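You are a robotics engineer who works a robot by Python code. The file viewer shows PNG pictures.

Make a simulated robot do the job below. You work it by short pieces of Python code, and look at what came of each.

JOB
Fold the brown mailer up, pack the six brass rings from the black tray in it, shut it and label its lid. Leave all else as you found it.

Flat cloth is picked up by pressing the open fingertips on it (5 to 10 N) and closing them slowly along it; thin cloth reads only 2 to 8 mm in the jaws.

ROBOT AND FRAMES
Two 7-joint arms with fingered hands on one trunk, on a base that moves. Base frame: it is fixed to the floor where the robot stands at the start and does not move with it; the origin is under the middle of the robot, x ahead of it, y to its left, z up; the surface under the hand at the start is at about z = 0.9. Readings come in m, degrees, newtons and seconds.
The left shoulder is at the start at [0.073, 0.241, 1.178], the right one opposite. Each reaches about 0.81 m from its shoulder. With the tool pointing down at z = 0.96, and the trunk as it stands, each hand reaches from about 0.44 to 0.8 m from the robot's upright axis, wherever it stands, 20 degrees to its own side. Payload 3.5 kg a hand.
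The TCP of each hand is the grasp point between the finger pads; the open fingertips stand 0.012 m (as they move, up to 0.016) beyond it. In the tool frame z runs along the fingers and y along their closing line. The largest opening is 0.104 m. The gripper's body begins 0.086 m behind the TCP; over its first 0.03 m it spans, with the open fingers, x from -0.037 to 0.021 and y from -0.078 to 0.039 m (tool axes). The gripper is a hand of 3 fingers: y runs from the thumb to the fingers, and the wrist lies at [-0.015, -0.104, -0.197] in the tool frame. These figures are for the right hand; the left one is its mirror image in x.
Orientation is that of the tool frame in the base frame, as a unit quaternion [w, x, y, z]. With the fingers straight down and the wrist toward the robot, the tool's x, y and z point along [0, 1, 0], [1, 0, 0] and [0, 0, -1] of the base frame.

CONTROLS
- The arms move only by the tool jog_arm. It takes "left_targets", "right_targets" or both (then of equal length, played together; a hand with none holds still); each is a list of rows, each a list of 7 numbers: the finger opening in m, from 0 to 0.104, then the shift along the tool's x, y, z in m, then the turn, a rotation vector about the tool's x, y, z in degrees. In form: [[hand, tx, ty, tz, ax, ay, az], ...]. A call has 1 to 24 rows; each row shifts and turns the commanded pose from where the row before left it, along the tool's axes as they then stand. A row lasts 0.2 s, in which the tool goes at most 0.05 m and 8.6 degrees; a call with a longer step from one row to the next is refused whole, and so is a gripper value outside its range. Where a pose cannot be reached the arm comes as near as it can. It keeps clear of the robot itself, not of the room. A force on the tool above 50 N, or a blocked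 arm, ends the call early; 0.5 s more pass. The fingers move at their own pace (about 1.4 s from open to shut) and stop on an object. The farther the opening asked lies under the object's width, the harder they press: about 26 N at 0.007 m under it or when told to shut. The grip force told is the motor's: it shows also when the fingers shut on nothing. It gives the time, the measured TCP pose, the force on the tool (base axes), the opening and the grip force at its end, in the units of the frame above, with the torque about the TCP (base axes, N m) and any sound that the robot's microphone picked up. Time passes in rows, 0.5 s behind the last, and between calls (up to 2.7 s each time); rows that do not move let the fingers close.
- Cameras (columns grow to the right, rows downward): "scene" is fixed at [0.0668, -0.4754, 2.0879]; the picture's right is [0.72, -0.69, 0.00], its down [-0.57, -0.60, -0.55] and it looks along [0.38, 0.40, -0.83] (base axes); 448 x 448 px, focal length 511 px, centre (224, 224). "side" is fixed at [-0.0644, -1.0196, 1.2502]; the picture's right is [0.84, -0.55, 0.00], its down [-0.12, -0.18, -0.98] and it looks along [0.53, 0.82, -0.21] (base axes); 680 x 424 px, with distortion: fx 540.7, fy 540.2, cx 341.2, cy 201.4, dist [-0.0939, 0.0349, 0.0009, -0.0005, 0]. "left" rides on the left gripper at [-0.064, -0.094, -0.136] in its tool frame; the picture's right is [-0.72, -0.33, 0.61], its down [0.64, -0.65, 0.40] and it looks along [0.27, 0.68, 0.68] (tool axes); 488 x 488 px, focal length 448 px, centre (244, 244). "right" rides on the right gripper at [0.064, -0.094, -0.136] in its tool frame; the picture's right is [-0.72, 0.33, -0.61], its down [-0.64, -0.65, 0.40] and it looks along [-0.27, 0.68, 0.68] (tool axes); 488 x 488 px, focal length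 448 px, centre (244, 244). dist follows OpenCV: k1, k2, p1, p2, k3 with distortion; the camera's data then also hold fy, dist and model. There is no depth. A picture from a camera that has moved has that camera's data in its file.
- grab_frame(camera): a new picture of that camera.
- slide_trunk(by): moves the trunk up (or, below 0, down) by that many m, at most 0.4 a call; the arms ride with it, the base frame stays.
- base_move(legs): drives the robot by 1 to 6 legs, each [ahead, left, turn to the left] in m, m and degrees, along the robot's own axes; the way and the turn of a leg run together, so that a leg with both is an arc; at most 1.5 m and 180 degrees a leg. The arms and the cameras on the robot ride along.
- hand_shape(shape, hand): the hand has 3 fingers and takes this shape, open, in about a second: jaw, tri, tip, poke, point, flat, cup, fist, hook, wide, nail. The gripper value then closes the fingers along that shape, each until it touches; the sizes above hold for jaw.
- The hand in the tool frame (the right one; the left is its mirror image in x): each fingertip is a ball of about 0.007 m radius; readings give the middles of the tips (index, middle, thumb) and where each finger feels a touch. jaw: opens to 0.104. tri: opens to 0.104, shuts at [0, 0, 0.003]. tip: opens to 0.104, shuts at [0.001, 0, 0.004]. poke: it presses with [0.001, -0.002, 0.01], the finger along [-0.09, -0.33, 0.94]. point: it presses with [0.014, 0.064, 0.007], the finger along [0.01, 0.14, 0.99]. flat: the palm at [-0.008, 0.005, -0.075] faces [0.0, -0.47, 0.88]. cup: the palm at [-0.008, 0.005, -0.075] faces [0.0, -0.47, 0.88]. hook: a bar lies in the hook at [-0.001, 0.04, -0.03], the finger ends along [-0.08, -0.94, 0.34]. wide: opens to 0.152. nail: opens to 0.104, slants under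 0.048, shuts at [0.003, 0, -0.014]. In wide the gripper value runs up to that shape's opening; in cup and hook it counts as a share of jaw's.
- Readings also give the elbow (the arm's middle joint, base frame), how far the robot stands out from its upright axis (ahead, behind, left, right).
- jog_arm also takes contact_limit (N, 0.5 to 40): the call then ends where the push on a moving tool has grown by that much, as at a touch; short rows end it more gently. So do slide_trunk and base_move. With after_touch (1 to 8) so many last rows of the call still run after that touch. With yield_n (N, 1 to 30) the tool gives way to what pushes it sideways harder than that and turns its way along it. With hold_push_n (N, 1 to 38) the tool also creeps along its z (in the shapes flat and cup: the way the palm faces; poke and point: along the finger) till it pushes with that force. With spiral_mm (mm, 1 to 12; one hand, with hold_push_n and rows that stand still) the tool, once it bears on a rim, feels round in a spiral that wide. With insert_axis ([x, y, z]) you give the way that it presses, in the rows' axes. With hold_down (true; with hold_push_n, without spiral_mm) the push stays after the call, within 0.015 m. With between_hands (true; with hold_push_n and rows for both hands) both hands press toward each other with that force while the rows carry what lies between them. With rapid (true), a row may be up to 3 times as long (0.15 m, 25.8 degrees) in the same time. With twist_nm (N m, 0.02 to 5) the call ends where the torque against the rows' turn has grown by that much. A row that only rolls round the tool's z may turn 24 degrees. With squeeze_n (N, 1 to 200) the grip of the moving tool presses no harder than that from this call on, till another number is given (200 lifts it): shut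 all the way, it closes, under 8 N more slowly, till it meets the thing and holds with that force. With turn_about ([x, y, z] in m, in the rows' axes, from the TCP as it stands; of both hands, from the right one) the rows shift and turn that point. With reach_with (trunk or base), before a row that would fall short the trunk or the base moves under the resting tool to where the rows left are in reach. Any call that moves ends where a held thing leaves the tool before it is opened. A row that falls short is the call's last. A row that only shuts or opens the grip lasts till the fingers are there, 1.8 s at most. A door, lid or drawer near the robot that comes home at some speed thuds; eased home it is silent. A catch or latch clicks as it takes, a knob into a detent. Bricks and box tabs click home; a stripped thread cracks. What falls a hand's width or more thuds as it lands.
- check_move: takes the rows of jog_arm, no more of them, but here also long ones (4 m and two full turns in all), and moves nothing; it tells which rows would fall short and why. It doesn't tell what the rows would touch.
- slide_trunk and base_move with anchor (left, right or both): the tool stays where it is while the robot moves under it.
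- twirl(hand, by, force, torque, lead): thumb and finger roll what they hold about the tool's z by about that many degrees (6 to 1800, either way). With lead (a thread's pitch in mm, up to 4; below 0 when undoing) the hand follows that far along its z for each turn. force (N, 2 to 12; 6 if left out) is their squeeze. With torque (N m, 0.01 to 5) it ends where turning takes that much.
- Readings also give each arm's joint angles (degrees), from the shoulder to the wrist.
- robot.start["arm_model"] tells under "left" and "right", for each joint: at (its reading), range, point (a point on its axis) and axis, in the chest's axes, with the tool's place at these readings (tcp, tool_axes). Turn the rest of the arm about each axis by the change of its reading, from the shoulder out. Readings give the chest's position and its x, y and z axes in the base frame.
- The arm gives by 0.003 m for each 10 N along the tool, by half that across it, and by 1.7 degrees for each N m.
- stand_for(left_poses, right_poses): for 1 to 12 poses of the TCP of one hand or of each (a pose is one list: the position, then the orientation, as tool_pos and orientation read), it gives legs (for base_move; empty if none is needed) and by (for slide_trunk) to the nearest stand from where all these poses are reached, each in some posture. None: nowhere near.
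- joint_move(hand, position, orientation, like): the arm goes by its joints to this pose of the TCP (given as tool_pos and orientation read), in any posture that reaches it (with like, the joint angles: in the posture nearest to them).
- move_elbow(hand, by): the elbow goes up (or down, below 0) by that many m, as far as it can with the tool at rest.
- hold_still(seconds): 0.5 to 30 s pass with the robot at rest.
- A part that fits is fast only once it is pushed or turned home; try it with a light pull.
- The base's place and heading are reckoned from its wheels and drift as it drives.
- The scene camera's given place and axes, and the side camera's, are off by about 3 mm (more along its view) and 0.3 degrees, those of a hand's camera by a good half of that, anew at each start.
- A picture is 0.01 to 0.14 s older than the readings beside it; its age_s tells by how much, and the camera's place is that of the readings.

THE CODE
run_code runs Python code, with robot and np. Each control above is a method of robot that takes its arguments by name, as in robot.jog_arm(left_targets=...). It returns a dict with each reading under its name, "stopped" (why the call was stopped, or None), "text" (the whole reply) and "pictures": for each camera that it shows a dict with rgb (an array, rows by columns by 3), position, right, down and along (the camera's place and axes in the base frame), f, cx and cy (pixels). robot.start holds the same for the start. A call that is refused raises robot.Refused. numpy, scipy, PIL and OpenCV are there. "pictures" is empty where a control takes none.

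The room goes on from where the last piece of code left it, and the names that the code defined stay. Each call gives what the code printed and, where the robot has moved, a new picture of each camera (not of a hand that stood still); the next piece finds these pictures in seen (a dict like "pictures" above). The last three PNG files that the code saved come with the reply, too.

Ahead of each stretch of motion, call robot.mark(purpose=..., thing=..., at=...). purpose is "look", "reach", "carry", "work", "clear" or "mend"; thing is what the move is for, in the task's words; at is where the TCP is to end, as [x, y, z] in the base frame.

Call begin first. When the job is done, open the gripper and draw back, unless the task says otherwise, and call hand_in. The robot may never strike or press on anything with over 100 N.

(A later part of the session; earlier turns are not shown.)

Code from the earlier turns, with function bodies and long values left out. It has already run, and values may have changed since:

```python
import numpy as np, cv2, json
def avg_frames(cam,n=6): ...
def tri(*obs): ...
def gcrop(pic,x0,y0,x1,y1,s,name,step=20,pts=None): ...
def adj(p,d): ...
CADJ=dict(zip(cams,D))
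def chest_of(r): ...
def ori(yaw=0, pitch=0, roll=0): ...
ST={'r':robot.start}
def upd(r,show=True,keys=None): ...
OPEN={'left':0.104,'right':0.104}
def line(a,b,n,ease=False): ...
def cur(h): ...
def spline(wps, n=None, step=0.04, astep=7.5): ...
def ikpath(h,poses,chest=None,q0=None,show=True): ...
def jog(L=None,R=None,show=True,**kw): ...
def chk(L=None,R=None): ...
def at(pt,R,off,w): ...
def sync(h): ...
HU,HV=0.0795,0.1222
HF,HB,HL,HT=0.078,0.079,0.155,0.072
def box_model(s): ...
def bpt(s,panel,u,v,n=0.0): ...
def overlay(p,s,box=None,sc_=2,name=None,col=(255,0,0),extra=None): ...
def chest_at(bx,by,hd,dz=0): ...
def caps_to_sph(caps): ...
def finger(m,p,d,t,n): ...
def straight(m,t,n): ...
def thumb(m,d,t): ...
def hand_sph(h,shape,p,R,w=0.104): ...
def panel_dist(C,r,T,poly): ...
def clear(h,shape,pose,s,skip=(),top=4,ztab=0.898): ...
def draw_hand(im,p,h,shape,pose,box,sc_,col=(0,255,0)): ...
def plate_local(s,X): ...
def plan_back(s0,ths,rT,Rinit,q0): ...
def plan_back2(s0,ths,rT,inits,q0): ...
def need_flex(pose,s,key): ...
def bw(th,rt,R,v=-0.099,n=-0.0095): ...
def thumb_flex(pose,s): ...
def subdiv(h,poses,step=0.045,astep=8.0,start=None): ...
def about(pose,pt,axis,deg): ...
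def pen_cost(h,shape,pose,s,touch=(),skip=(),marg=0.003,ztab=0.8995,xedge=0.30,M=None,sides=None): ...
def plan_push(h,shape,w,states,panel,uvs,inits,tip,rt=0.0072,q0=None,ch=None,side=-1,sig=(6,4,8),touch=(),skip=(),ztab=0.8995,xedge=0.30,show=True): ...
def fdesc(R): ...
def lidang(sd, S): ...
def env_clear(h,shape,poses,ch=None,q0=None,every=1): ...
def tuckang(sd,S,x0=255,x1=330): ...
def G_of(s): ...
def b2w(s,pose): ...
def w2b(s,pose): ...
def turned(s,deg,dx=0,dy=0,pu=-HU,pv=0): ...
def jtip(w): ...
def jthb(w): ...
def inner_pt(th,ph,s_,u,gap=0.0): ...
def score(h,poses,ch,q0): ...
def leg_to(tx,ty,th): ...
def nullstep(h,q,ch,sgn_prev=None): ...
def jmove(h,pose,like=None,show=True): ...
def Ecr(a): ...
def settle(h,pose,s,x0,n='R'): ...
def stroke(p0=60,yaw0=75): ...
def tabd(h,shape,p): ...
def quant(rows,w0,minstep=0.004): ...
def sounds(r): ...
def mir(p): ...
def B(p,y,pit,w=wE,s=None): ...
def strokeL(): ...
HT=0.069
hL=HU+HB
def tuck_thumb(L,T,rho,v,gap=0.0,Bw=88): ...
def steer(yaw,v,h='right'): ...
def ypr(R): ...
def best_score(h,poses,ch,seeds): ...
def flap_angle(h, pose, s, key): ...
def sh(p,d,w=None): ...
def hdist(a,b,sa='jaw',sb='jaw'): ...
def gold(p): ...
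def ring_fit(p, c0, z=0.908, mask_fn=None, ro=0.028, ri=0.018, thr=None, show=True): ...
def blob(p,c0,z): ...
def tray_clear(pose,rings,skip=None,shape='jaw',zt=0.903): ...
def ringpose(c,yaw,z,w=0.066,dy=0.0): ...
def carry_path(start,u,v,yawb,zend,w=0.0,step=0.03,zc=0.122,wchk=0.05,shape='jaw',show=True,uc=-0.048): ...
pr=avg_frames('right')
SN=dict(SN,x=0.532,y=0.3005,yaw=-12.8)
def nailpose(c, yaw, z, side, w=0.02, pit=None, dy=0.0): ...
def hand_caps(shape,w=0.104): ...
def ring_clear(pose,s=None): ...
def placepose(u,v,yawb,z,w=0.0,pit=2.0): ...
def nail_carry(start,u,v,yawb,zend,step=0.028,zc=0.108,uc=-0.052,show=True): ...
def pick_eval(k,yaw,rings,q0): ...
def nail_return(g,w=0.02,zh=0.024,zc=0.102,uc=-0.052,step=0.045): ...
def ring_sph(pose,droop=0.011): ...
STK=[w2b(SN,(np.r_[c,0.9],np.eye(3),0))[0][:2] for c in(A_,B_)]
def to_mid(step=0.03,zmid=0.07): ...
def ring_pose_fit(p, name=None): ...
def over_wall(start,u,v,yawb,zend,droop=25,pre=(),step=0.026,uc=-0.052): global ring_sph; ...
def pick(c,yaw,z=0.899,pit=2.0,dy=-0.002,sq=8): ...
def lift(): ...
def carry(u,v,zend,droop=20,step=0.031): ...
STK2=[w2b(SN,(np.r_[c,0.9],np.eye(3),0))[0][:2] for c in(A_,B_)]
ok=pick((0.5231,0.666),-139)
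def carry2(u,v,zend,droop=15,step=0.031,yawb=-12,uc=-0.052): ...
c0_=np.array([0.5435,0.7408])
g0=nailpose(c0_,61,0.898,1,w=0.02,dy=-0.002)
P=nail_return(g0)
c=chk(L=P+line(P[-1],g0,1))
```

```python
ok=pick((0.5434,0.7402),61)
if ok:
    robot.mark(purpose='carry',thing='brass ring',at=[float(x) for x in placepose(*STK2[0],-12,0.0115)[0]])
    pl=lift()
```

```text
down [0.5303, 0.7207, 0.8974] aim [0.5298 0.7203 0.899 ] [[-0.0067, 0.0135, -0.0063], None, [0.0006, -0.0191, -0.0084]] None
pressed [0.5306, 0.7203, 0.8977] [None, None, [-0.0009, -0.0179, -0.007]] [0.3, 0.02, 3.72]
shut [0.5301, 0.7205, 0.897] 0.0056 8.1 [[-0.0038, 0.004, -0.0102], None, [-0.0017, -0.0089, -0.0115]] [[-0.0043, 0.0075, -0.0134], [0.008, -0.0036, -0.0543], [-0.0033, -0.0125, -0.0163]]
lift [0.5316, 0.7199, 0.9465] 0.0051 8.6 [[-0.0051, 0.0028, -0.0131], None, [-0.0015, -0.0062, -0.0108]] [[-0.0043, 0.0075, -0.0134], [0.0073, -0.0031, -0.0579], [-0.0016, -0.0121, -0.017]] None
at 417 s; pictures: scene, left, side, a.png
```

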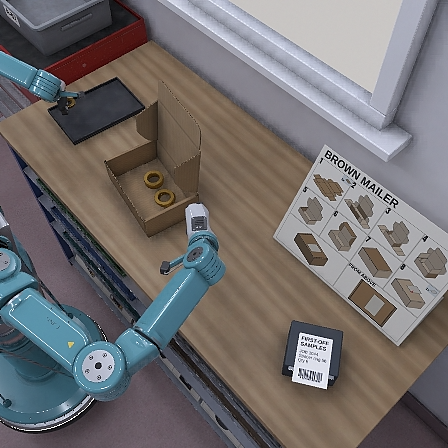

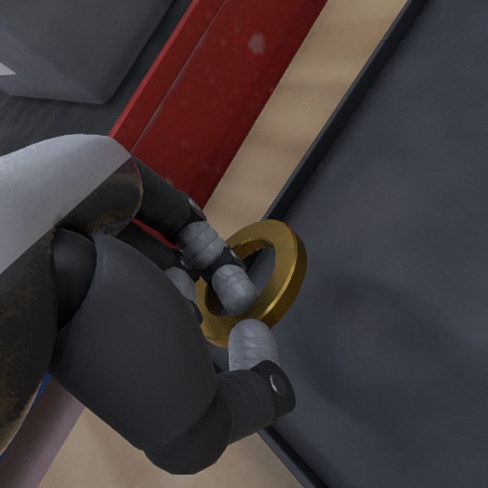

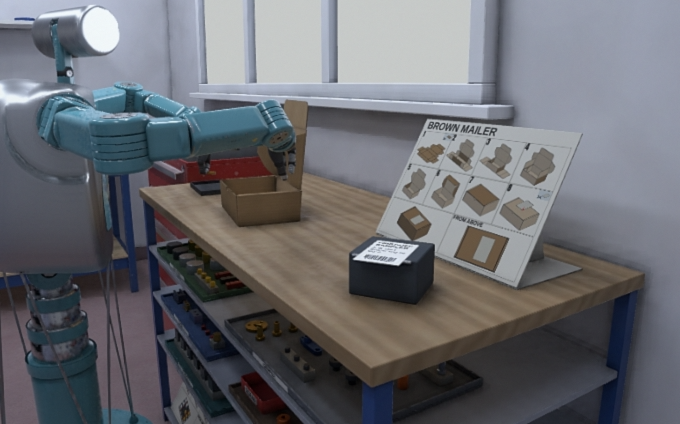

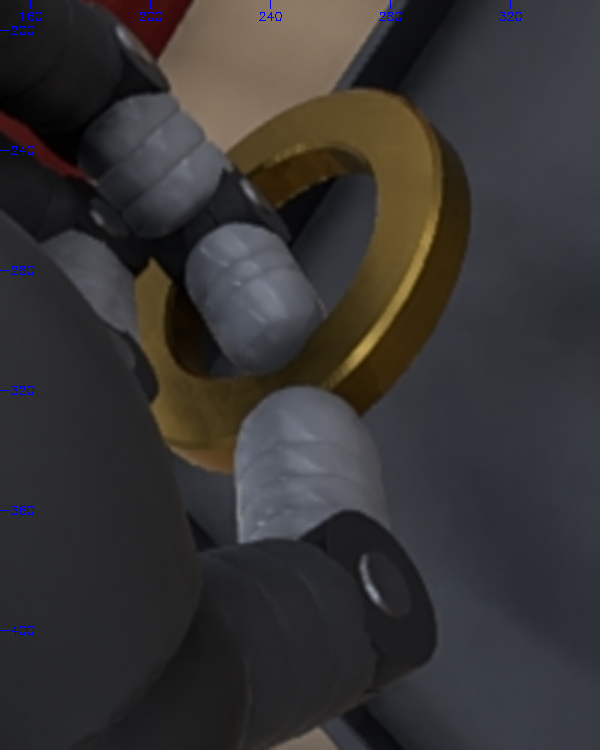

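```python
P=carry2(0.020+0.004,-0.0365+0.003,0.0118)
if len(P)<=24:
    c=chk(L=P)
    if 'every row' in c['text']:
        robot.mark(purpose='carry',thing='brass ring',at=[float(x) for x in P[-1][0]])
        r=jog(L=P); print(sounds(r))
        pl=avg_frames('left'); gcrop(pl,60,60,460,488,2.5,'a.png',0)
```

```text
21 hand (18, 'F', 'th1') ring (24, 'iL') [255, 230, 204, 177, 149, 119, 90, 61, 39, 25, 24, 27, 39, 53, 56, 50, 36, 30, 29, 30, 30]
every row is in reach
t 421.1 stopped None
  left [0.5261, 0.2741, 0.9122] F [0.0, -0.1, 2.6] w 0.0049 8.0 q [103, -1, -108, 86, 55, -61, 82]
  right [0.4926, 0.0607, 1.0508] F [0.2, -0.8, 0.9] w 0.0083 0.1 q [77, 81, -66, 99, 138, -47, -58]
  extra {'left_touch': [[-0.0036, 0.0016, -0.0109], None, [-0.0031, -0.0078, -0.0128]], "left joints allow a turn about the tool's z of": [100.0, -60.0]}
   left meas-cmd mm [-0.4 -0.5 -1.6] deg [0.  0.1 0.1] tips [[-0.0035, 0.0072, -0.0155], [0.0081, -0.0026, -0.0586], [-0.0034, -0.0133, -0.0136]]
{}
at 421 s; pictures: scene, left, side, a.png
```

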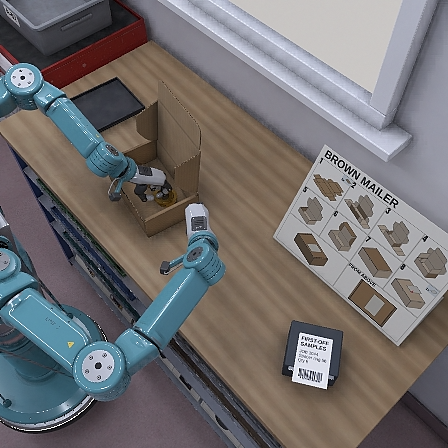

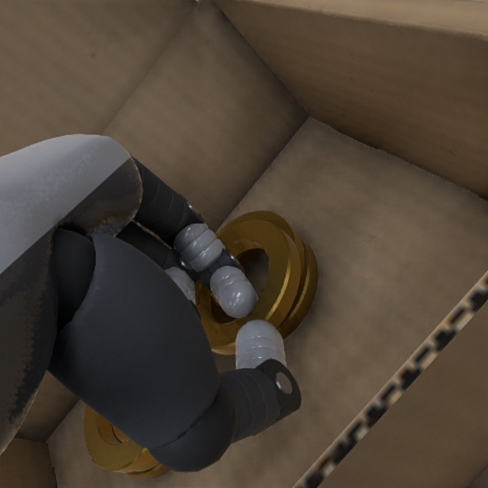

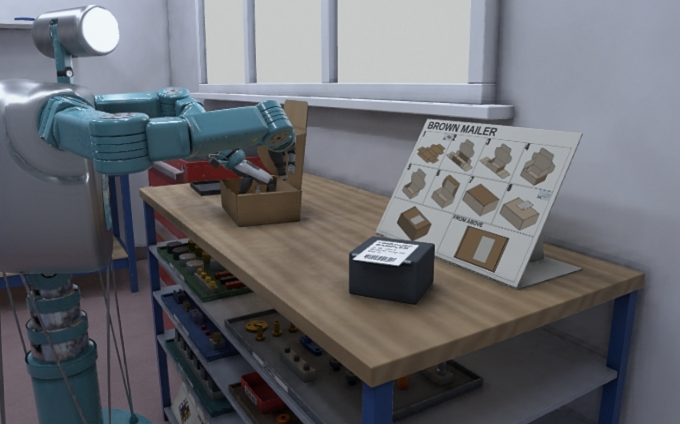

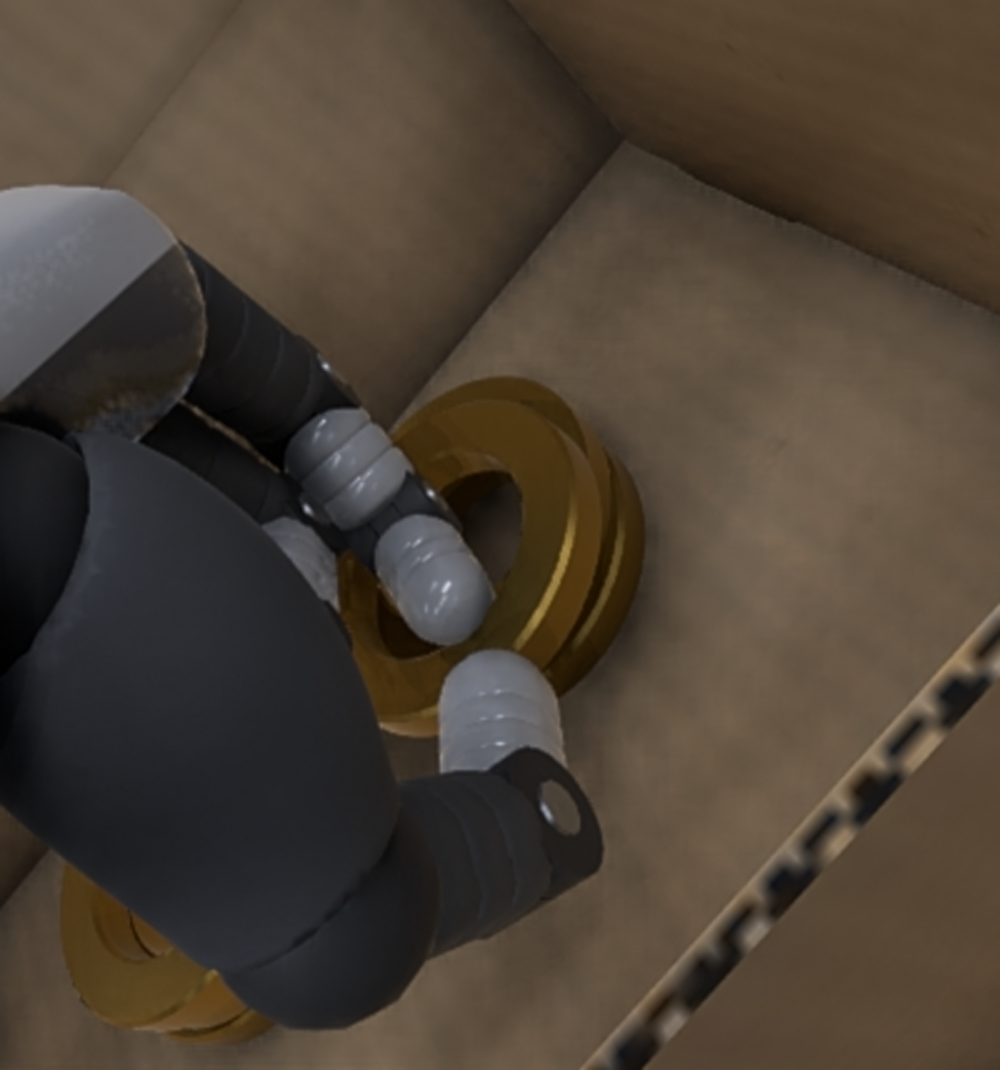

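```python
SN=dict(SN,B=85.5,F=89); S0=dict(SN,x=0,y=0,z=0,yaw=0)
def wall_L(T,Bw=85.5,F=89):
    # lid angle at which the tuck's inner face rests on the front wall's outer top edge
    W=bpt(dict(S0,F=F),'F',-HU-HF,0.05,-0.0025); best=None
    for L in np.arange(100,40,-0.1):
        M=box_model(dict(S0,B=Bw,L=L,T=T))['T'][0]; loc=np.linalg.inv(M)@np.r_[W,1]
        if loc[2]>=0: return round(L,1),round(loc[0]-hL-HL,4)
for T in(5,10,20,30,40,50,60,70,75,80,85,90): print(T,wall_L(T))
def tip_pos(L,T,Bw=85.5): return bpt(dict(S0,B=Bw,L=L,T=T),'T',hL+HL+HT,0,-0.0025)[[0,2]]
for L,T in[(76,80),(70,88),(66,95),(64,100),(64,103),(68,103),(72,102),(76,100)]: print(L,T,np.round(tip_pos(L,T),4))
print(hand_caps('jaw',0.104))
```

```text
5 (np.float64(93.9), np.float64(0.013))
10 (np.float64(93.5), np.float64(0.0132))
20 (np.float64(92.7), np.float64(0.014))
30 (np.float64(91.7), np.float64(0.0154))
40 (np.float64(90.6), np.float64(0.0173))
50 (np.float64(89.2), np.float64(0.0202))
60 (np.float64(87.1), np.float64(0.0251))
70 (np.float64(84.1), np.float64(0.0326))
75 (np.float64(81.9), np.float64(0.0383))
80 (np.float64(79.2), np.float64(0.0455))
85 (np.float64(75.6), np.float64(0.0552))
90 (np.float64(71.1), np.float64(0.0674))
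76 80 [-0.0953  0.0666]
70 88 [-0.0873  0.0806]
66 95 [-0.0792  0.0887]
64 100 [-0.0732  0.092 ]
64 103 [-0.0698  0.0907]
68 103 [-0.0703  0.0799]
72 102 [-0.0713  0.0692]
76 100 [-0.0727  0.0586]
[((0.005, 0.02, -0.086), (0.002, -0.045, -0.122), 0.016, 'palm'), ((-0.012, 0.02, -0.086), (-0.014, -0.045, -0.122), 0.016, 'palm'), ((-0.015, -0.058, -0.136), (-0.015, -0.085, -0.172), 0.034, 'wrist'), ((-0.015, -0.104, -0.197), (-0.015, -0.104, -0.197), 0.056, 'j6'), ((0.068, -0.102, -0.144), (0.068, -0.102, -0.144), 0.021, 'cam'), ((0.06, -0.098, -0.15), (-0.015, -0.075, -0.158), 0.007, 'stalk'), (array([ 0.009,  0.031, -0.085]), (0.006, np.float64(0.062), np.float64(-0.039)), 0.009, 'i1'), ((0.006, np.float64(0.062), np.float64(-0.039)), (0.006, np.float64(0.064), np.float64(-0.013)), 0.008, 'i2'), ((0.006, np.float64(0.064), np.float64(-0.013)), (0.006, np.float64(0.059), 0.004), 0.007, 'i3'), (array([-0.011,  0.031, -0.087]), (-0.011, np.float64(0.062), np.float64(-0.039)), 0.009, 'm1'), ((-0.011, np.float64(0.062), np.float64(-0.039)), (-0.011, np.float64(0.064), np.float64(-0.013)), 0.008, 'm2'), ((-0.011, np.float64(0.064), np.float64(-0.013)), (-0.011, np.float64(0.059), 0.004), 0.007, 'm3'), (array([ 0.008, -0.03 , -0.105]), (0, np.float64(-0.057999999999999996), np.float64(-0.052000000000000005)), 0.015, 'th1'), ((0, np.float64(-0.057999999999999996), np.float64(-0.052000000000000005)), (0, np.float64(-0.061), np.float64(-0.020999999999999998)), 0.0098, 'th2'), ((0, np.float64(-0.061), np.float64(-0.020999999999999998)), (0, np.float64(-0.06), 0.003), 0.0085, 'th3')]
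at 421 s; pictures: none, as the robot has not moved
```

```python
WO=0.104; THo=np.array([0,-0.06,0.003])
def tpose(L,T,rho,v,yaw,pit,gap=0.0,rt=0.0075,Bw=85.5):
    pt=bpt(dict(S0,B=Bw,L=L,T=T),'T',hL+HL+rho,v,-0.0025-rt-gap); return at(pt,ori(yaw,pit),THo,WO)
STATES=[(-2,0,3),(15,2,6),(30,3,9),(45,4,12),(60,6,15),(75,7,19),(86,8,22),(93.5,10,24),(91.7,30,26),(89.2,50,26),(86,64,24),(80,76,21),(72,87,17),(66,96,15),(64,101,14),(68,101.5,15),(73,101,16)]
ch=chest_of(ST['r'])
for yaw,v in((-15,0.02),(-28,0.03)):
    print('yaw',yaw,'v',v)
    PS=[tpose(L,T,0.053,v,yaw,pit) for L,T,pit in STATES]
    s_,Q=score('left',[b2w(SN,p) for p in PS],ch,[120,10,-100,80,60,-50,60]); 
    for (L,T,pit),p,q in zip(STATES,PS,Q):
        print(L,T,pit,np.round(p[0],3),clear('left','jaw',p,dict(S0,L=L,T=T),top=3,ztab=-1),np.round(q).astype(int).tolist())
    print(s_)
```

```text
yaw -15 v 0.02
-2 0 3 [0.176 0.005 0.289] [(-4, 'T', 'th3'), (44, 'L', 'th3'), (101, 'dL', 'th3')] [118, -15, -86, 21, 87, -68, 17]
15 2 6 [0.112 0.005 0.293] [(-1, 'T', 'th3'), (44, 'L', 'th3'), (101, 'dL', 'th3')] [120, -11, -81, 37, 79, -71, 28]
30 3 9 [0.058 0.005 0.281] [(-1, 'T', 'th3'), (44, 'L', 'th3'), (101, 'dL', 'th3')] [119, 3, -82, 70, 72, -74, 49]
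45 4 12 [0.01  0.005 0.255] [(-1, 'T', 'th3'), (44, 'L', 'th3'), (101, 'dL', 'th3')] [118, 10, -83, 91, 66, -76, 64]
60 6 15 [-0.029  0.005  0.217] [(-1, 'T', 'th3'), (44, 'L', 'th3'), (101, 'dL', 'th3')] [116, 13, -86, 107, 58, -78, 77]
75 7 19 [-0.056  0.006  0.172] [(-1, 'T', 'th3'), (44, 'L', 'th3'), (69, 'F', 'th3')] [111, 14, -90, 118, 46, -81, 88]
86 8 22 [-0.068  0.006  0.135] [(-1, 'T', 'th3'), (42, 'F', 'th3'), (44, 'L', 'th3')] [105, 14, -94, 123, 34, -84, 92]
93.5 10 24 [-0.071  0.006  0.108] [(-1, 'T', 'th3'), (33, 'F', 'th3'), (40, 'L', 'i3')] [98, 14, -95, 125, 25, -87, 92]
91.7 30 26 [-0.069  0.006  0.098] [(-1, 'T', 'th3'), (29, 'L', 'i3'), (30, 'F', 'th3')] [93, 15, -94, 125, 19, -88, 90]
89.2 50 26 [-0.062  0.006  0.09 ] [(-1, 'T', 'th3'), (17, 'L', 'i3'), (22, 'F', 'th3')] [88, 15, -91, 123, 17, -87, 86]
86 64 24 [-0.053  0.006  0.089] [(-1, 'T', 'th3'), (10, 'L', 'i3'), (14, 'F', 'th3')] [87, 15, -89, 121, 19, -86, 83]
80 76 21 [-0.044  0.006  0.098] [(-1, 'T', 'th3'), (7, 'F', 'th3'), (9, 'L', 'i3')] [90, 15, -87, 118, 25, -84, 81]
72 87 17 [-0.034  0.005  0.113] [(-1, 'T', 'th3'), (8, 'F', 'th3'), (12, 'L', 'i3')] [94, 14, -86, 113, 35, -82, 79]
66 96 15 [-0.024  0.005  0.124] [(-1, 'T', 'th3'), (17, 'L', 'i3'), (19, 'F', 'th3')] [98, 13, -86, 110, 40, -80, 77]
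64 101 14 [-0.018  0.005  0.127] [(-1, 'T', 'th3'), (18, 'L', 'i3'), (23, 'F', 'th3')] [99, 13, -87, 108, 43, -78, 76]
68 101.5 15 [-0.02   0.005  0.116] [(-1, 'T', 'th3'), (12, 'F', 'th3'), (14, 'L', 'i3')] [98, 13, -88, 109, 40, -78, 78]
73 101 16 [-0.022  0.005  0.103] [(-2, 'F', 'th3'), (-1, 'T', 'th3'), (8, 'L', 'i3')] [96, 13, -89, 110, 36, -78, 79]
-54.21478427592164
yaw -28 v 0.03
-2 0 3 [0.171 0.002 0.289] [(-4, 'T', 'th3'), (44, 'L', 'th3'), (93, 'dL', 'th3')] [117, -14, -82, 23, 92, -66, 3]
15 2 6 [0.107 0.002 0.293] [(-1, 'T', 'th3'), (44, 'L', 'th3'), (93, 'dL', 'th3')] [118, -8, -77, 37, 85, -69, 13]
30 3 9 [0.053 0.002 0.281] [(-1, 'T', 'th3'), (44, 'L', 'th3'), (93, 'dL', 'th3')] [116, 6, -78, 71, 77, -69, 34]
45 4 12 [0.005 0.003 0.255] [(-1, 'T', 'th3'), (44, 'L', 'th3'), (93, 'dL', 'th3')] [114, 13, -79, 92, 70, -70, 49]
60 6 15 [-0.034  0.003  0.217] [(-1, 'T', 'th3'), (44, 'L', 'th3'), (93, 'dL', 'th3')] [110, 18, -81, 108, 60, -70, 62]
75 7 19 [-0.061  0.004  0.172] [(-1, 'T', 'th3'), (44, 'L', 'th3'), (69, 'F', 'th3')] [104, 20, -84, 120, 46, -72, 72]
86 8 22 [-0.072  0.004  0.135] [(-1, 'T', 'th3'), (42, 'F', 'th3'), (44, 'L', 'th3')] [97, 21, -86, 125, 34, -73, 75]
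93.5 10 24 [-0.076  0.005  0.108] [(-1, 'T', 'th3'), (33, 'F', 'th3'), (40, 'L', 'i3')] [89, 22, -87, 127, 25, -74, 75]
91.7 30 26 [-0.074  0.005  0.098] [(-1, 'T', 'th3'), (29, 'L', 'i3'), (30, 'F', 'th3')] [84, 22, -86, 127, 19, -74, 73]
89.2 50 26 [-0.066  0.005  0.09 ] [(-1, 'T', 'th3'), (16, 'L', 'i3'), (22, 'F', 'th3')] [81, 22, -84, 125, 18, -73, 70]
86 64 24 [-0.058  0.005  0.089] [(-1, 'T', 'th3'), (9, 'L', 'i3'), (14, 'F', 'th3')] [80, 21, -82, 123, 21, -72, 67]
80 76 21 [-0.049  0.004  0.098] [(-1, 'T', 'th3'), (7, 'F', 'th3'), (7, 'L', 'i3')] [83, 20, -80, 119, 28, -73, 64]
72 87 17 [-0.038  0.003  0.113] [(-1, 'T', 'th3'), (8, 'F', 'th3'), (8, 'L', 'i3')] [88, 18, -79, 115, 37, -73, 62]
66 96 15 [-0.028  0.003  0.124] [(-1, 'T', 'th3'), (12, 'L', 'i3'), (19, 'F', 'th3')] [92, 17, -79, 111, 43, -72, 60]
64 101 14 [-0.023  0.003  0.127] [(-1, 'T', 'th3'), (12, 'L', 'i3'), (23, 'F', 'th3')] [93, 17, -80, 109, 45, -71, 59]
68 101.5 15 [-0.025  0.003  0.116] [(-1, 'T', 'th3'), (9, 'L', 'i3'), (12, 'F', 'th3')] [92, 18, -81, 110, 42, -70, 61]
73 101 16 [-0.027  0.003  0.103] [(-2, 'F', 'th3'), (-1, 'T', 'th3'), (4, 'L', 'i3')] [90, 18, -82, 111, 38, -69, 62]
-52.773929264052065
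at 421 s; pictures: none, as the robot has not moved
```

```python
yawL,vL=-20,0.022
STATES=[(-2,0,26),(15,2,25),(30,3,24),(45,4,24),(60,6,24),(75,7,24),(86,8,24),(93.5,10,25),(91.7,30,26),(89.2,50,27),(86,64,26),(80,76,23),(72,87,20),(66,96,17),(64,101,16),(68,101.5,17),(72,101,18)]
PS=[tpose(L,T,0.053,vL,yawL,pit,gap=(0.016 if L<0 else 0)) for L,T,pit in STATES]
over=[at((0.03,vL,0.30),ori(yawL,24),THo,WO),at((0.085,vL,0.325),ori(yawL,26),THo,WO),at((0.125,vL,0.32),ori(yawL,26),THo,WO)]
for p in over: print(clear('left','jaw',p,S0,top=3,ztab=-1))
o=ikpath('left',[b2w(SN,p) for p in [at((-0.08,vL,0.2),ori(yawL,15),THo,WO)]+over+PS],q0=[110,10,-100,100,60,-60,70],show=False)
for (L,T,pit),p,(q,e,m,pts) in zip([(-2,0,0)]*4+STATES,[over[0]]+over+PS,o):
    print(L,T,pit,np.round(p[0],3),clear('left','jaw',p,dict(S0,L=L,T=T),top=2,ztab=-1),'e %.3f m %.0f'%(e,m),np.round(q).astype(int).tolist(),np.round(pts[5],2))
print('backing')
sB=dict(S0,L=80,T=76)
for yaw,pit,w in[(87,0,0.05),(87,15,0.04),(87,30,0.008),(75,20,0.008),(60,10,0.008),(100,25,0.008)]:
    R=ori(yaw,pit); ix=np.array([0.006,0.007+w/2,0.004])
    # slide toward the wall until it touches
    for u in np.arange(0.14,0.08,-0.0005):
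        p=at((u,0.015,0.05),R,ix,w); c_=clear('right','jaw',p,sB,top=2,ztab=-0.003)
        if c_[0][0]<=0: break
    s_,Q=score('right',[b2w(SN,p)],ch,[83,42,-63,44,139,-78,-81]); s2,Q2=score('right',[b2w(SN,p)],ch,[60,40,-25,60,110,-80,-60])
    print(yaw,pit,w,np.round(p[0],3),c_,round(s_),np.round(Q[0]).astype(int).tolist(),round(s2),min(hdist(b2w(SN,a),b2w(SN,p)) for a in PS[7:]))
```

```text
[(43, 'T', 'i3'), (91, 'L', 'th3'), (114, 'dL', 'th3')]
[(27, 'T', 'th3'), (86, 'L', 'th3'), (127, 'dL', 'th3')]
[(14, 'T', 'th3'), (81, 'L', 'th3'), (124, 'dL', 'th3')]
-2 0 0 [0.08  0.004 0.327] [(43, 'T', 'i3'), (91, 'L', 'th3')] e 0.000 m 38 [117, 15, -87, 106, 60, -71, 72] [0.39 0.4  1.28]
-2 0 0 [0.08  0.004 0.327] [(43, 'T', 'i3'), (91, 'L', 'th3')] e 0.000 m 31 [118, 8, -79, 77, 62, -64, 50] [0.47 0.39 1.37]
-2 0 0 [0.134 0.004 0.354] [(26, 'T', 'th3'), (86, 'L', 'th3')] e 0.000 m 23 [117, 0, -75, 56, 64, -59, 35] [0.52 0.38 1.39]
-2 0 0 [0.174 0.004 0.349] [(15, 'T', 'th3'), (81, 'L', 'th3')] e 0.000 m 13 [117, -10, -72, 33, 68, -53, 21] [0.56 0.38 1.38]
-2 0 26 [0.183 0.004 0.31 ] [(1, 'T', 'th2'), (49, 'L', 'th3')] e 0.000 m 15 [113, -8, -73, 38, 64, -50, 24] [0.57 0.37 1.34]
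15 2 25 [0.104 0.004 0.312] [(-5, 'T', 'th3'), (44, 'L', 'th3')] e 0.000 m 29 [112, 6, -75, 73, 56, -63, 46] [0.49 0.39 1.35]
30 3 24 [0.052 0.004 0.295] [(-1, 'T', 'th3'), (44, 'L', 'th3')] e 0.000 m 34 [112, 11, -76, 89, 54, -69, 56] [0.44 0.4  1.33]
45 4 24 [0.004 0.004 0.266] [(-1, 'T', 'th3'), (44, 'L', 'th3')] e 0.000 m 38 [111, 15, -78, 104, 51, -74, 67] [0.4  0.41 1.31]
60 6 24 [-0.034  0.004  0.225] [(-1, 'T', 'th3'), (44, 'L', 'th3')] e 0.000 m 29 [109, 17, -82, 115, 45, -77, 76] [0.36 0.42 1.27]
75 7 24 [-0.06   0.004  0.176] [(-1, 'T', 'th3'), (44, 'L', 'th3')] e 0.000 m 21 [105, 17, -87, 123, 38, -80, 83] [0.33 0.43 1.22]
86 8 24 [-0.07   0.004  0.137] [(-1, 'T', 'th3'), (42, 'F', 'th3')] e 0.000 m 19 [99, 17, -90, 125, 30, -82, 86] [0.32 0.43 1.18]
93.5 10 25 [-0.073  0.004  0.109] [(-1, 'T', 'th3'), (33, 'F', 'th3')] e 0.000 m 18 [93, 17, -91, 126, 22, -83, 85] [0.32 0.43 1.15]
91.7 30 26 [-0.071  0.004  0.098] [(-1, 'T', 'th3'), (29, 'L', 'i3')] e 0.000 m 18 [88, 18, -90, 126, 18, -83, 83] [0.32 0.43 1.13]
89.2 50 27 [-0.064  0.004  0.091] [(-1, 'T', 'th3'), (19, 'L', 'i3')] e 0.000 m 19 [84, 18, -88, 125, 14, -82, 80] [0.33 0.43 1.12]
86 64 26 [-0.055  0.004  0.091] [(-1, 'T', 'th3'), (13, 'L', 'i3')] e 0.000 m 21 [83, 18, -85, 123, 16, -81, 77] [0.34 0.43 1.12]
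80 76 23 [-0.047  0.004  0.1  ] [(-1, 'T', 'th3'), (7, 'F', 'th3')] e 0.000 m 24 [85, 17, -83, 120, 22, -81, 74] [0.35 0.42 1.14]
72 87 20 [-0.036  0.003  0.116] [(-1, 'T', 'th3'), (8, 'F', 'th3')] e 0.000 m 28 [90, 16, -82, 116, 30, -80, 73] [0.37 0.41 1.17]
66 96 17 [-0.026  0.003  0.126] [(-1, 'T', 'th3'), (18, 'L', 'i3')] e 0.000 m 32 [94, 15, -82, 112, 37, -78, 71] [0.38 0.41 1.19]
64 101 16 [-0.02   0.003  0.129] [(-1, 'T', 'th3'), (19, 'L', 'i3')] e 0.000 m 34 [96, 15, -83, 110, 40, -76, 70] [0.39 0.4  1.19]
68 101.5 17 [-0.022  0.003  0.118] [(-1, 'T', 'th3'), (12, 'F', 'th3')] e 0.000 m 33 [94, 15, -85, 111, 37, -76, 72] [0.39 0.41 1.18]
72 101 18 [-0.024  0.003  0.108] [(-1, 'T', 'th3'), (1, 'F', 'th3')] e 0.000 m 32 [92, 16, -85, 112, 34, -76, 73] [0.38 0.41 1.17]
backing
87 0 0.05 [ 0.099 -0.017  0.054] [(0, 'B', 'i2'), (0, 'L', 'i2')] 39 [86, 20, -65, 52, 97, -76, -54] 37 (34, 'm3', 'palm')
87 15 0.04 [ 0.103 -0.012  0.047] [(0, 'B', 'th1'), (0, 'L', 'th1')] 42 [77, 22, -51, 52, 100, -73, -62] 40 (38, 'm3', 'palm')
87 30 0.008 [0.105 0.003 0.048] [(0, 'B', 'th1'), (0, 'L', 'th1')] 41 [69, 18, -36, 49, 102, -73, -72] 40 (40, 'm3', 'palm')
75 20 0.008 [0.112 0.002 0.05 ] [(0, 'B', 'th1'), (0, 'L', 'th1')] 49 [72, 26, -52, 64, 97, -59, -49] 46 (42, 'm3', 'palm')
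60 10 0.008 [0.112 0.002 0.052] [(0, 'B', 'th2'), (0, 'L', 'th2')] 53 [83, 30, -71, 74, 85, -51, -15] 49 (26, 'i1', 'cam')
100 25 0.008 [0.104 0.005 0.049] [(0, 'B', 'i2'), (0, 'L', 'i2')] -5 [88, 4, -37, 6, 99, -90, -97] -5 (42, 'm3', 'palm')
at 421 s; pictures: none, as the robot has not moved
```

```python
ps=adj(avg_frames('scene'),CADJ['scene']); pd=adj(avg_frames('side'),CADJ['side'])
gcrop(ps,360,120,430,190,8,'a.png',10); gcrop(pd,480,85,540,135,10,'b.png',10)
print(tri((ps,399,158),(pd,511,104)))
c0=cur('left'); c0=(c0[0],c0[1],0.02); b=w2b(SN,c0)[0]
wp=[c0,B((b[0]-0.001,b[1]+0.001,b[2]+0.035),-12,2,0.02),B((-0.012,-0.018,0.10),-14,5,0.02),B((-0.022,0.0,0.17),-16,12,0.02)]
P=[c0]+spline(wp,step=0.042)
print([clear('left','nail',p,SN,top=1,skip=('floor',),ztab=0.8)[0] for p in P], clear('left','jaw',(P[-1][0],P[-1][1],0.104),SN,top=2))
robot.mark(purpose='reach',thing='brown mailer (lid)',at=[float(x) for x in b2w(SN,PS[0])[0]])
r=jog(L=P)
r=upd(robot.hand_shape(shape='jaw',hand='left')); OPEN['left']=0.104; print(r['left_fingertips'])
pl=avg_frames('left'); ps=adj(avg_frames('scene'),CADJ['scene']); overlay(ps,SN,(90,70,230,250),6,'c.png');
```

```text
(array([ 0.9016, -0.2077,  1.2001]), [array([ 6.8, -0.9]), array([-6.6,  2.1])])
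[(14, 'F', 'th1'), (17, 'F', 'th1'), (30, 'F', 'th2'), (59, 'F', 'th2'), (81, 'L', 'i1')] [(52, 'L', 'm2'), (63, 'T', 'm1')]
t 423.6 stopped None
  left [0.5124, 0.3054, 1.071] F [-0.7, 0.0, 0.0] w 0.0202 0.1 q [121, 11, -100, 104, 61, -66, 82]
  right [0.4923, 0.0602, 1.0506] F [0.2, 0.6, -0.7] w 0.0083 0.1 q [80, 82, -68, 99, 138, -47, -58]
  extra {"left joints allow a turn about the tool's z of": [130.0, -100.0]}
   left meas-cmd mm [ 1.9  0.  -1. ] deg [-0.  0. -0.] tips [[-0.0033, 0.0173, -0.0135], [0.0077, -0.0041, -0.0486], [-0.0021, -0.0179, -0.0154]]
t 424.5 stopped None
  left [0.5128, 0.3054, 1.0709] F [0.3, 0.0, 0.6] w 0.0944 0.1 q [121, 11, -100, 104, 61, -66, 82]
  right [0.4926, 0.0605, 1.0509] F [1.2, 0.1, 0.2] w 0.0083 0.0 q [80, 82, -68, 99, 138, -47, -58]
[[-0.0058, 0.058, 0.0035], [0.0112, 0.0539, 0.0034], [-0.0011, -0.057, 0.0018]]
at 425 s; pictures: scene, left, side, a.png, b.png, c.png
```

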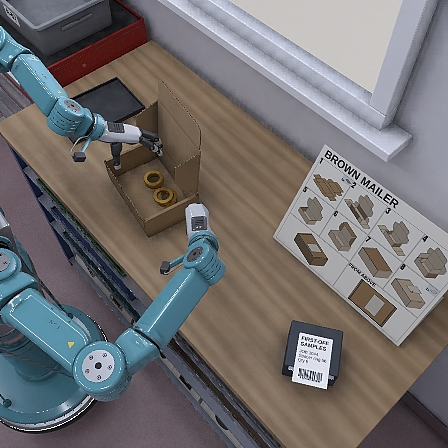

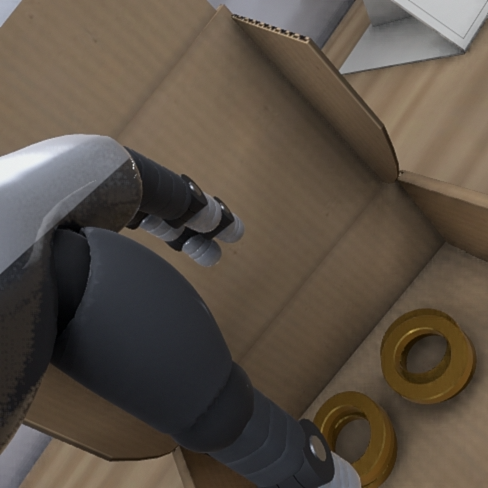

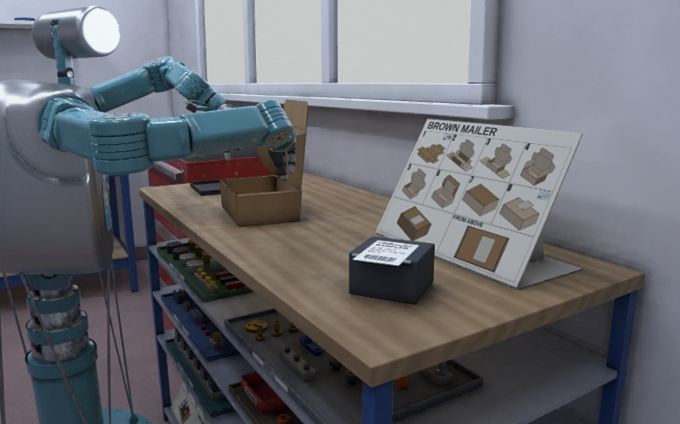

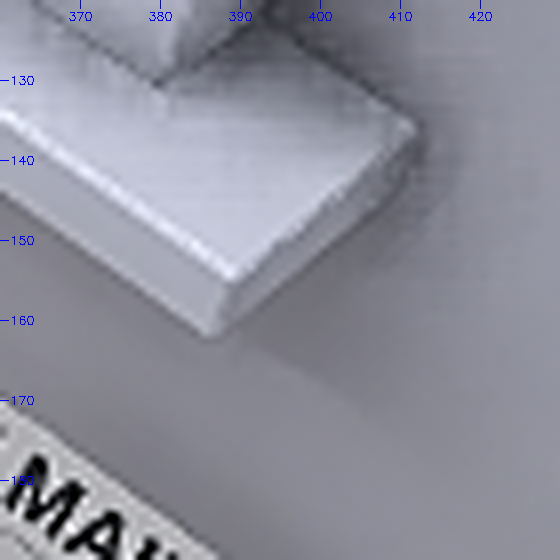

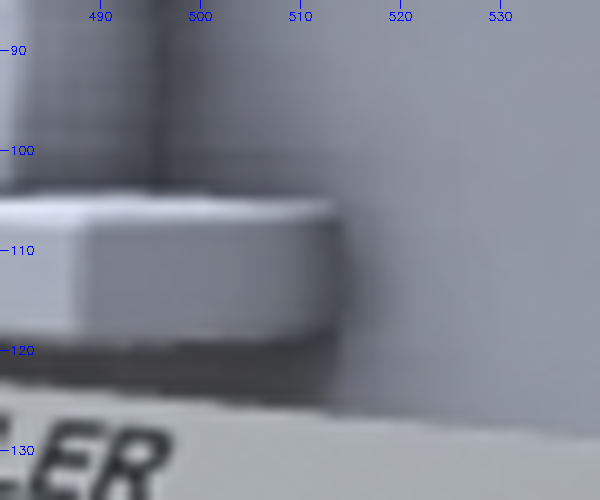

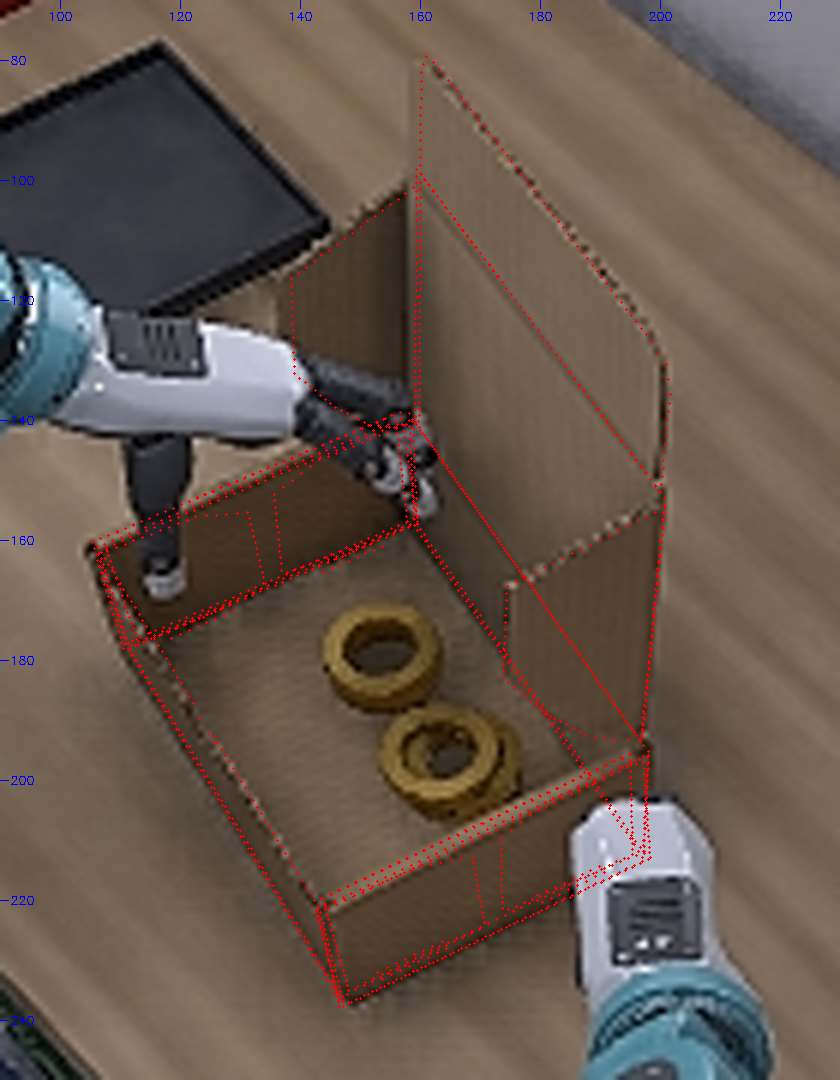

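```python
print('sill',tri((ps,389,154.5),(pd,488,106.5)))
SN=dict(SN,y=0.3015,x=0.5318); S0=dict(SN,x=0,y=0,z=0,yaw=0)
yawL,vL=-16,0.008
PS=[tpose(L,T,0.053,vL,yawL,pit,gap=(0.018 if L<0 else 0)) for L,T,pit in STATES]
over=[at((-0.04,vL,0.255),ori(yawL,20),THo,WO),at((0.02,vL,0.305),ori(yawL,24),THo,WO),at((0.085,vL,0.324),ori(yawL,26),THo,WO),at((0.128,vL,0.318),ori(yawL,26),THo,WO)]
sync('left'); sync('right')
LA=spline([cur('left')]+[b2w(SN,p) for p in over+[PS[0]]],step=0.04)
LA=[(p,R,0.104) for p,R,w in LA]
print([clear('left','jaw',p,SN,top=1)[0] for p in LA])
pull1=[b2w(SN,tpose(L,T,0.053,vL,yawL,25)) for L,T in((2,0),(9,1),(16,2),(24,3))]
# right: backing pose
best=None
for yaw in(84,87,90,93,96):
    R=ori(yaw,14); w=0.04; ix=np.array([0.006,0.007+w/2,0.004])
    for u in np.arange(0.12,0.08,-0.0005):
        p=at((u,0.034,0.048),R,ix,w); C,r_,n=hand_sph('right','jaw',*p); T_,poly=box_model(dict(S0,L=70))['B']; d,z,ins=panel_dist(C,r_,T_,poly)
        if d.min()<=0: break
    di=d[[s.startswith('i') for s in n]].min(); dt=d[[s.startswith('th') for s in n]].min()
    print(yaw,np.round(p[0],4),round(di*1e3,1),round(dt*1e3,1),round(score('right',[b2w(SN,p)],ch,[77,22,-51,52,100,-73,-62])[0]),min(hdist(b2w(SN,a),b2w(SN,p)) for a in PS[5:]))
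    if best is None or abs(di-dt)<best[0]: best=(abs(di-dt),p,yaw)
BACK=sh(best[1],(0.002,0,0)); yb=best[2]
r1=(np.array([0.10,-0.20,0.115]),ori(76,22),0.04); r2=(np.array([0.135,-0.13,0.075]),ori(82,18),0.04); r3=sh(BACK,(0.022,-0.03,0.004))
RA=spline([cur('right'),b2w(SN,r1),b2w(SN,r2)],n=len(LA)+len(pull1)); RA=[(p,R,0.04) for p,R,w in RA]
print([clear('right','jaw',p,SN,top=1)[0][0] for p in RA], min(hdist(a,b) for a,b in zip(LA+pull1,RA)))
c=chk(L=LA+pull1,R=RA); q=env_clear('right','jaw',RA[::4]+[b2w(SN,r2),b2w(SN,r3),b2w(SN,BACK)])
```

```text
sill (array([ 0.8825, -0.1762,  1.198 ]), [array([ 0.2, -0.1]), array([-0.2,  0.1])])
[(50, 'L', 'm3'), (43, 'T', 'm3'), (32, 'T', 'm3'), (23, 'T', 'm3'), (43, 'T', 'i3'), (53, 'T', 'th3'), (23, 'T', 'th3'), (14, 'T', 'th3'), (2, 'T', 'th2')]
84 [0.1056 0.0064 0.0453] 8.3 -0.0 42 (37, 'm3', 'palm')
87 [0.1026 0.0066 0.0453] 3.5 -0.3 41 (35, 'm3', 'palm')
90 [0.1005 0.0068 0.0453] -0.2 0.2 39 (34, 'm3', 'palm')
93 [0.1024 0.0072 0.0453] -0.0 4.5 36 (37, 'm3', 'palm')
96 [0.1038 0.0076 0.0453] -0.3 8.4 31 (39, 'm3', 'palm')
[97, 90, 82, 73, 64, 56, 49, 43, 36, 30, 27, 25, 23] (172, 'i3', 'i1')
every row is in reach
0 [0.507 0.062 1.048] card 223 disp 218 table(arm) 211 e 0.000 m 31 [ 70  76 -54  95 133 -53 -56] elb [ 0.13 -0.11  1.14] wr [ 0.41 -0.09  1.18]
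1 [0.563 0.075 1.028] card 178 disp 198 table(arm) 167 e 0.000 m 45 [ 70  56 -43  74 118 -70 -58] elb [ 0.21 -0.07  1.1 ] wr [ 0.49 -0.08  1.17]
2 [0.604 0.099 1.005] card 150 disp 206 table(arm) 144 e 0.000 m 35 [ 76  41 -42  56 109 -80 -65] elb [ 0.28 -0.02  1.1 ] wr [ 0.55 -0.06  1.15]
3 [0.635 0.145 0.977] card 133 disp 239 table(arm) 145 e 0.000 m 33 [ 79  30 -43  43 103 -82 -71] elb [0.32 0.03 1.1 ] wr [ 0.59 -0.01  1.13]
4 [0.635 0.145 0.977] card 133 disp 239 table(arm) 143 e 0.000 m 33 [ 79  29 -41  43 101 -82 -71] elb [0.32 0.03 1.1 ] wr [ 0.59 -0.01  1.13]
5 [0.648 0.251 0.951] card 143 disp 326 table(arm) 150 e 0.000 m 32 [ 82  14 -46  34  96 -81 -74] elb [0.35 0.1  1.11] wr [0.63 0.1  1.12]
6 [0.633 0.285 0.947] card 175 disp 331 table(arm) 127 e 0.000 m 39 [ 78  16 -47  48  95 -76 -64] elb [0.34 0.09 1.08] wr [0.61 0.14 1.11]
at 425 s; pictures: scene, side
```

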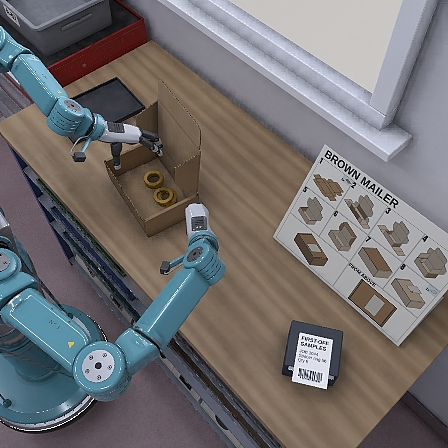

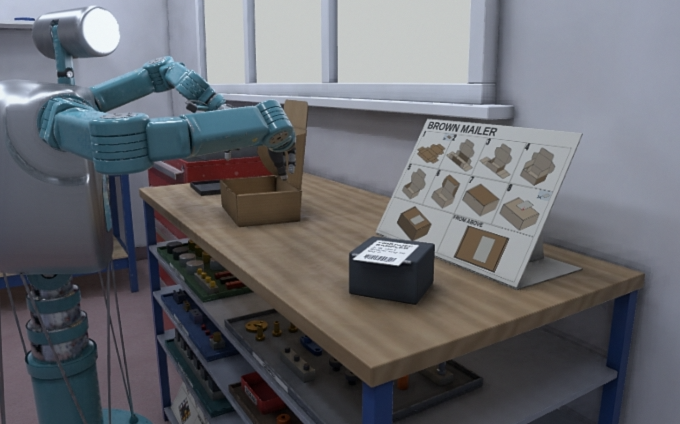

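```python
robot.mark(purpose='work',thing='brown mailer (shut the lid)',at=[float(x) for x in pull1[-1][0]])
r=jog(L=LA+pull1,R=RA); print(sounds(r))
def look(s,names=('a.png','b.png','c.png'),cam='left'):
    global ps,pd,pl,pr
    ps=adj(avg_frames('scene'),CADJ['scene']); pd=adj(avg_frames('side'),CADJ['side']); pl=avg_frames('left'); pr=avg_frames('right')
    overlay(ps,s,(80,90,220,250),6,names[0]); overlay(pd,s,(190,90,340,240),6,names[1]); overlay(pl if cam=='left' else pr,s,None,2,names[2])
look(dict(SN,L=25,T=2),cam='right')
```

```text
t 427.8 stopped None
  left [0.5999, 0.2797, 1.2055] F [0.9, -0.3, -0.7] w 0.1008 0.1 q [123, 8, -91, 83, 60, -60, 66]
  right [0.6353, 0.1437, 0.9745] F [0.2, -0.3, 0.6] w 0.0397 0.0 q [87, 32, -70, 39, 126, -74, -78]
  extra {'left_touch': [None, None, [-0.0046, -0.0661, -0.0002]], "left joints allow a turn about the tool's z of": [80.0, -70.0], "right joints allow a turn about the tool's z of": [50.0, 0.0]}
   left meas-cmd mm [-1.4  0.8 -0.5] deg [-0.2 -0.2 -0.3] tips [[-0.0054, 0.0593, 0.0032], [0.0112, 0.0595, 0.0039], [-0.0006, -0.0577, 0.0027]]
   right meas-cmd mm [ 0.7 -1.1 -2.5] deg [0.  0.1 0.2] tips [[0.0064, 0.0274, 0.0042], [-0.0112, 0.027, 0.0046], [0.0004, -0.0276, 0.0034]]
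{}
at 428 s; pictures: scene, right, left, side, a.png, b.png, c.png
```

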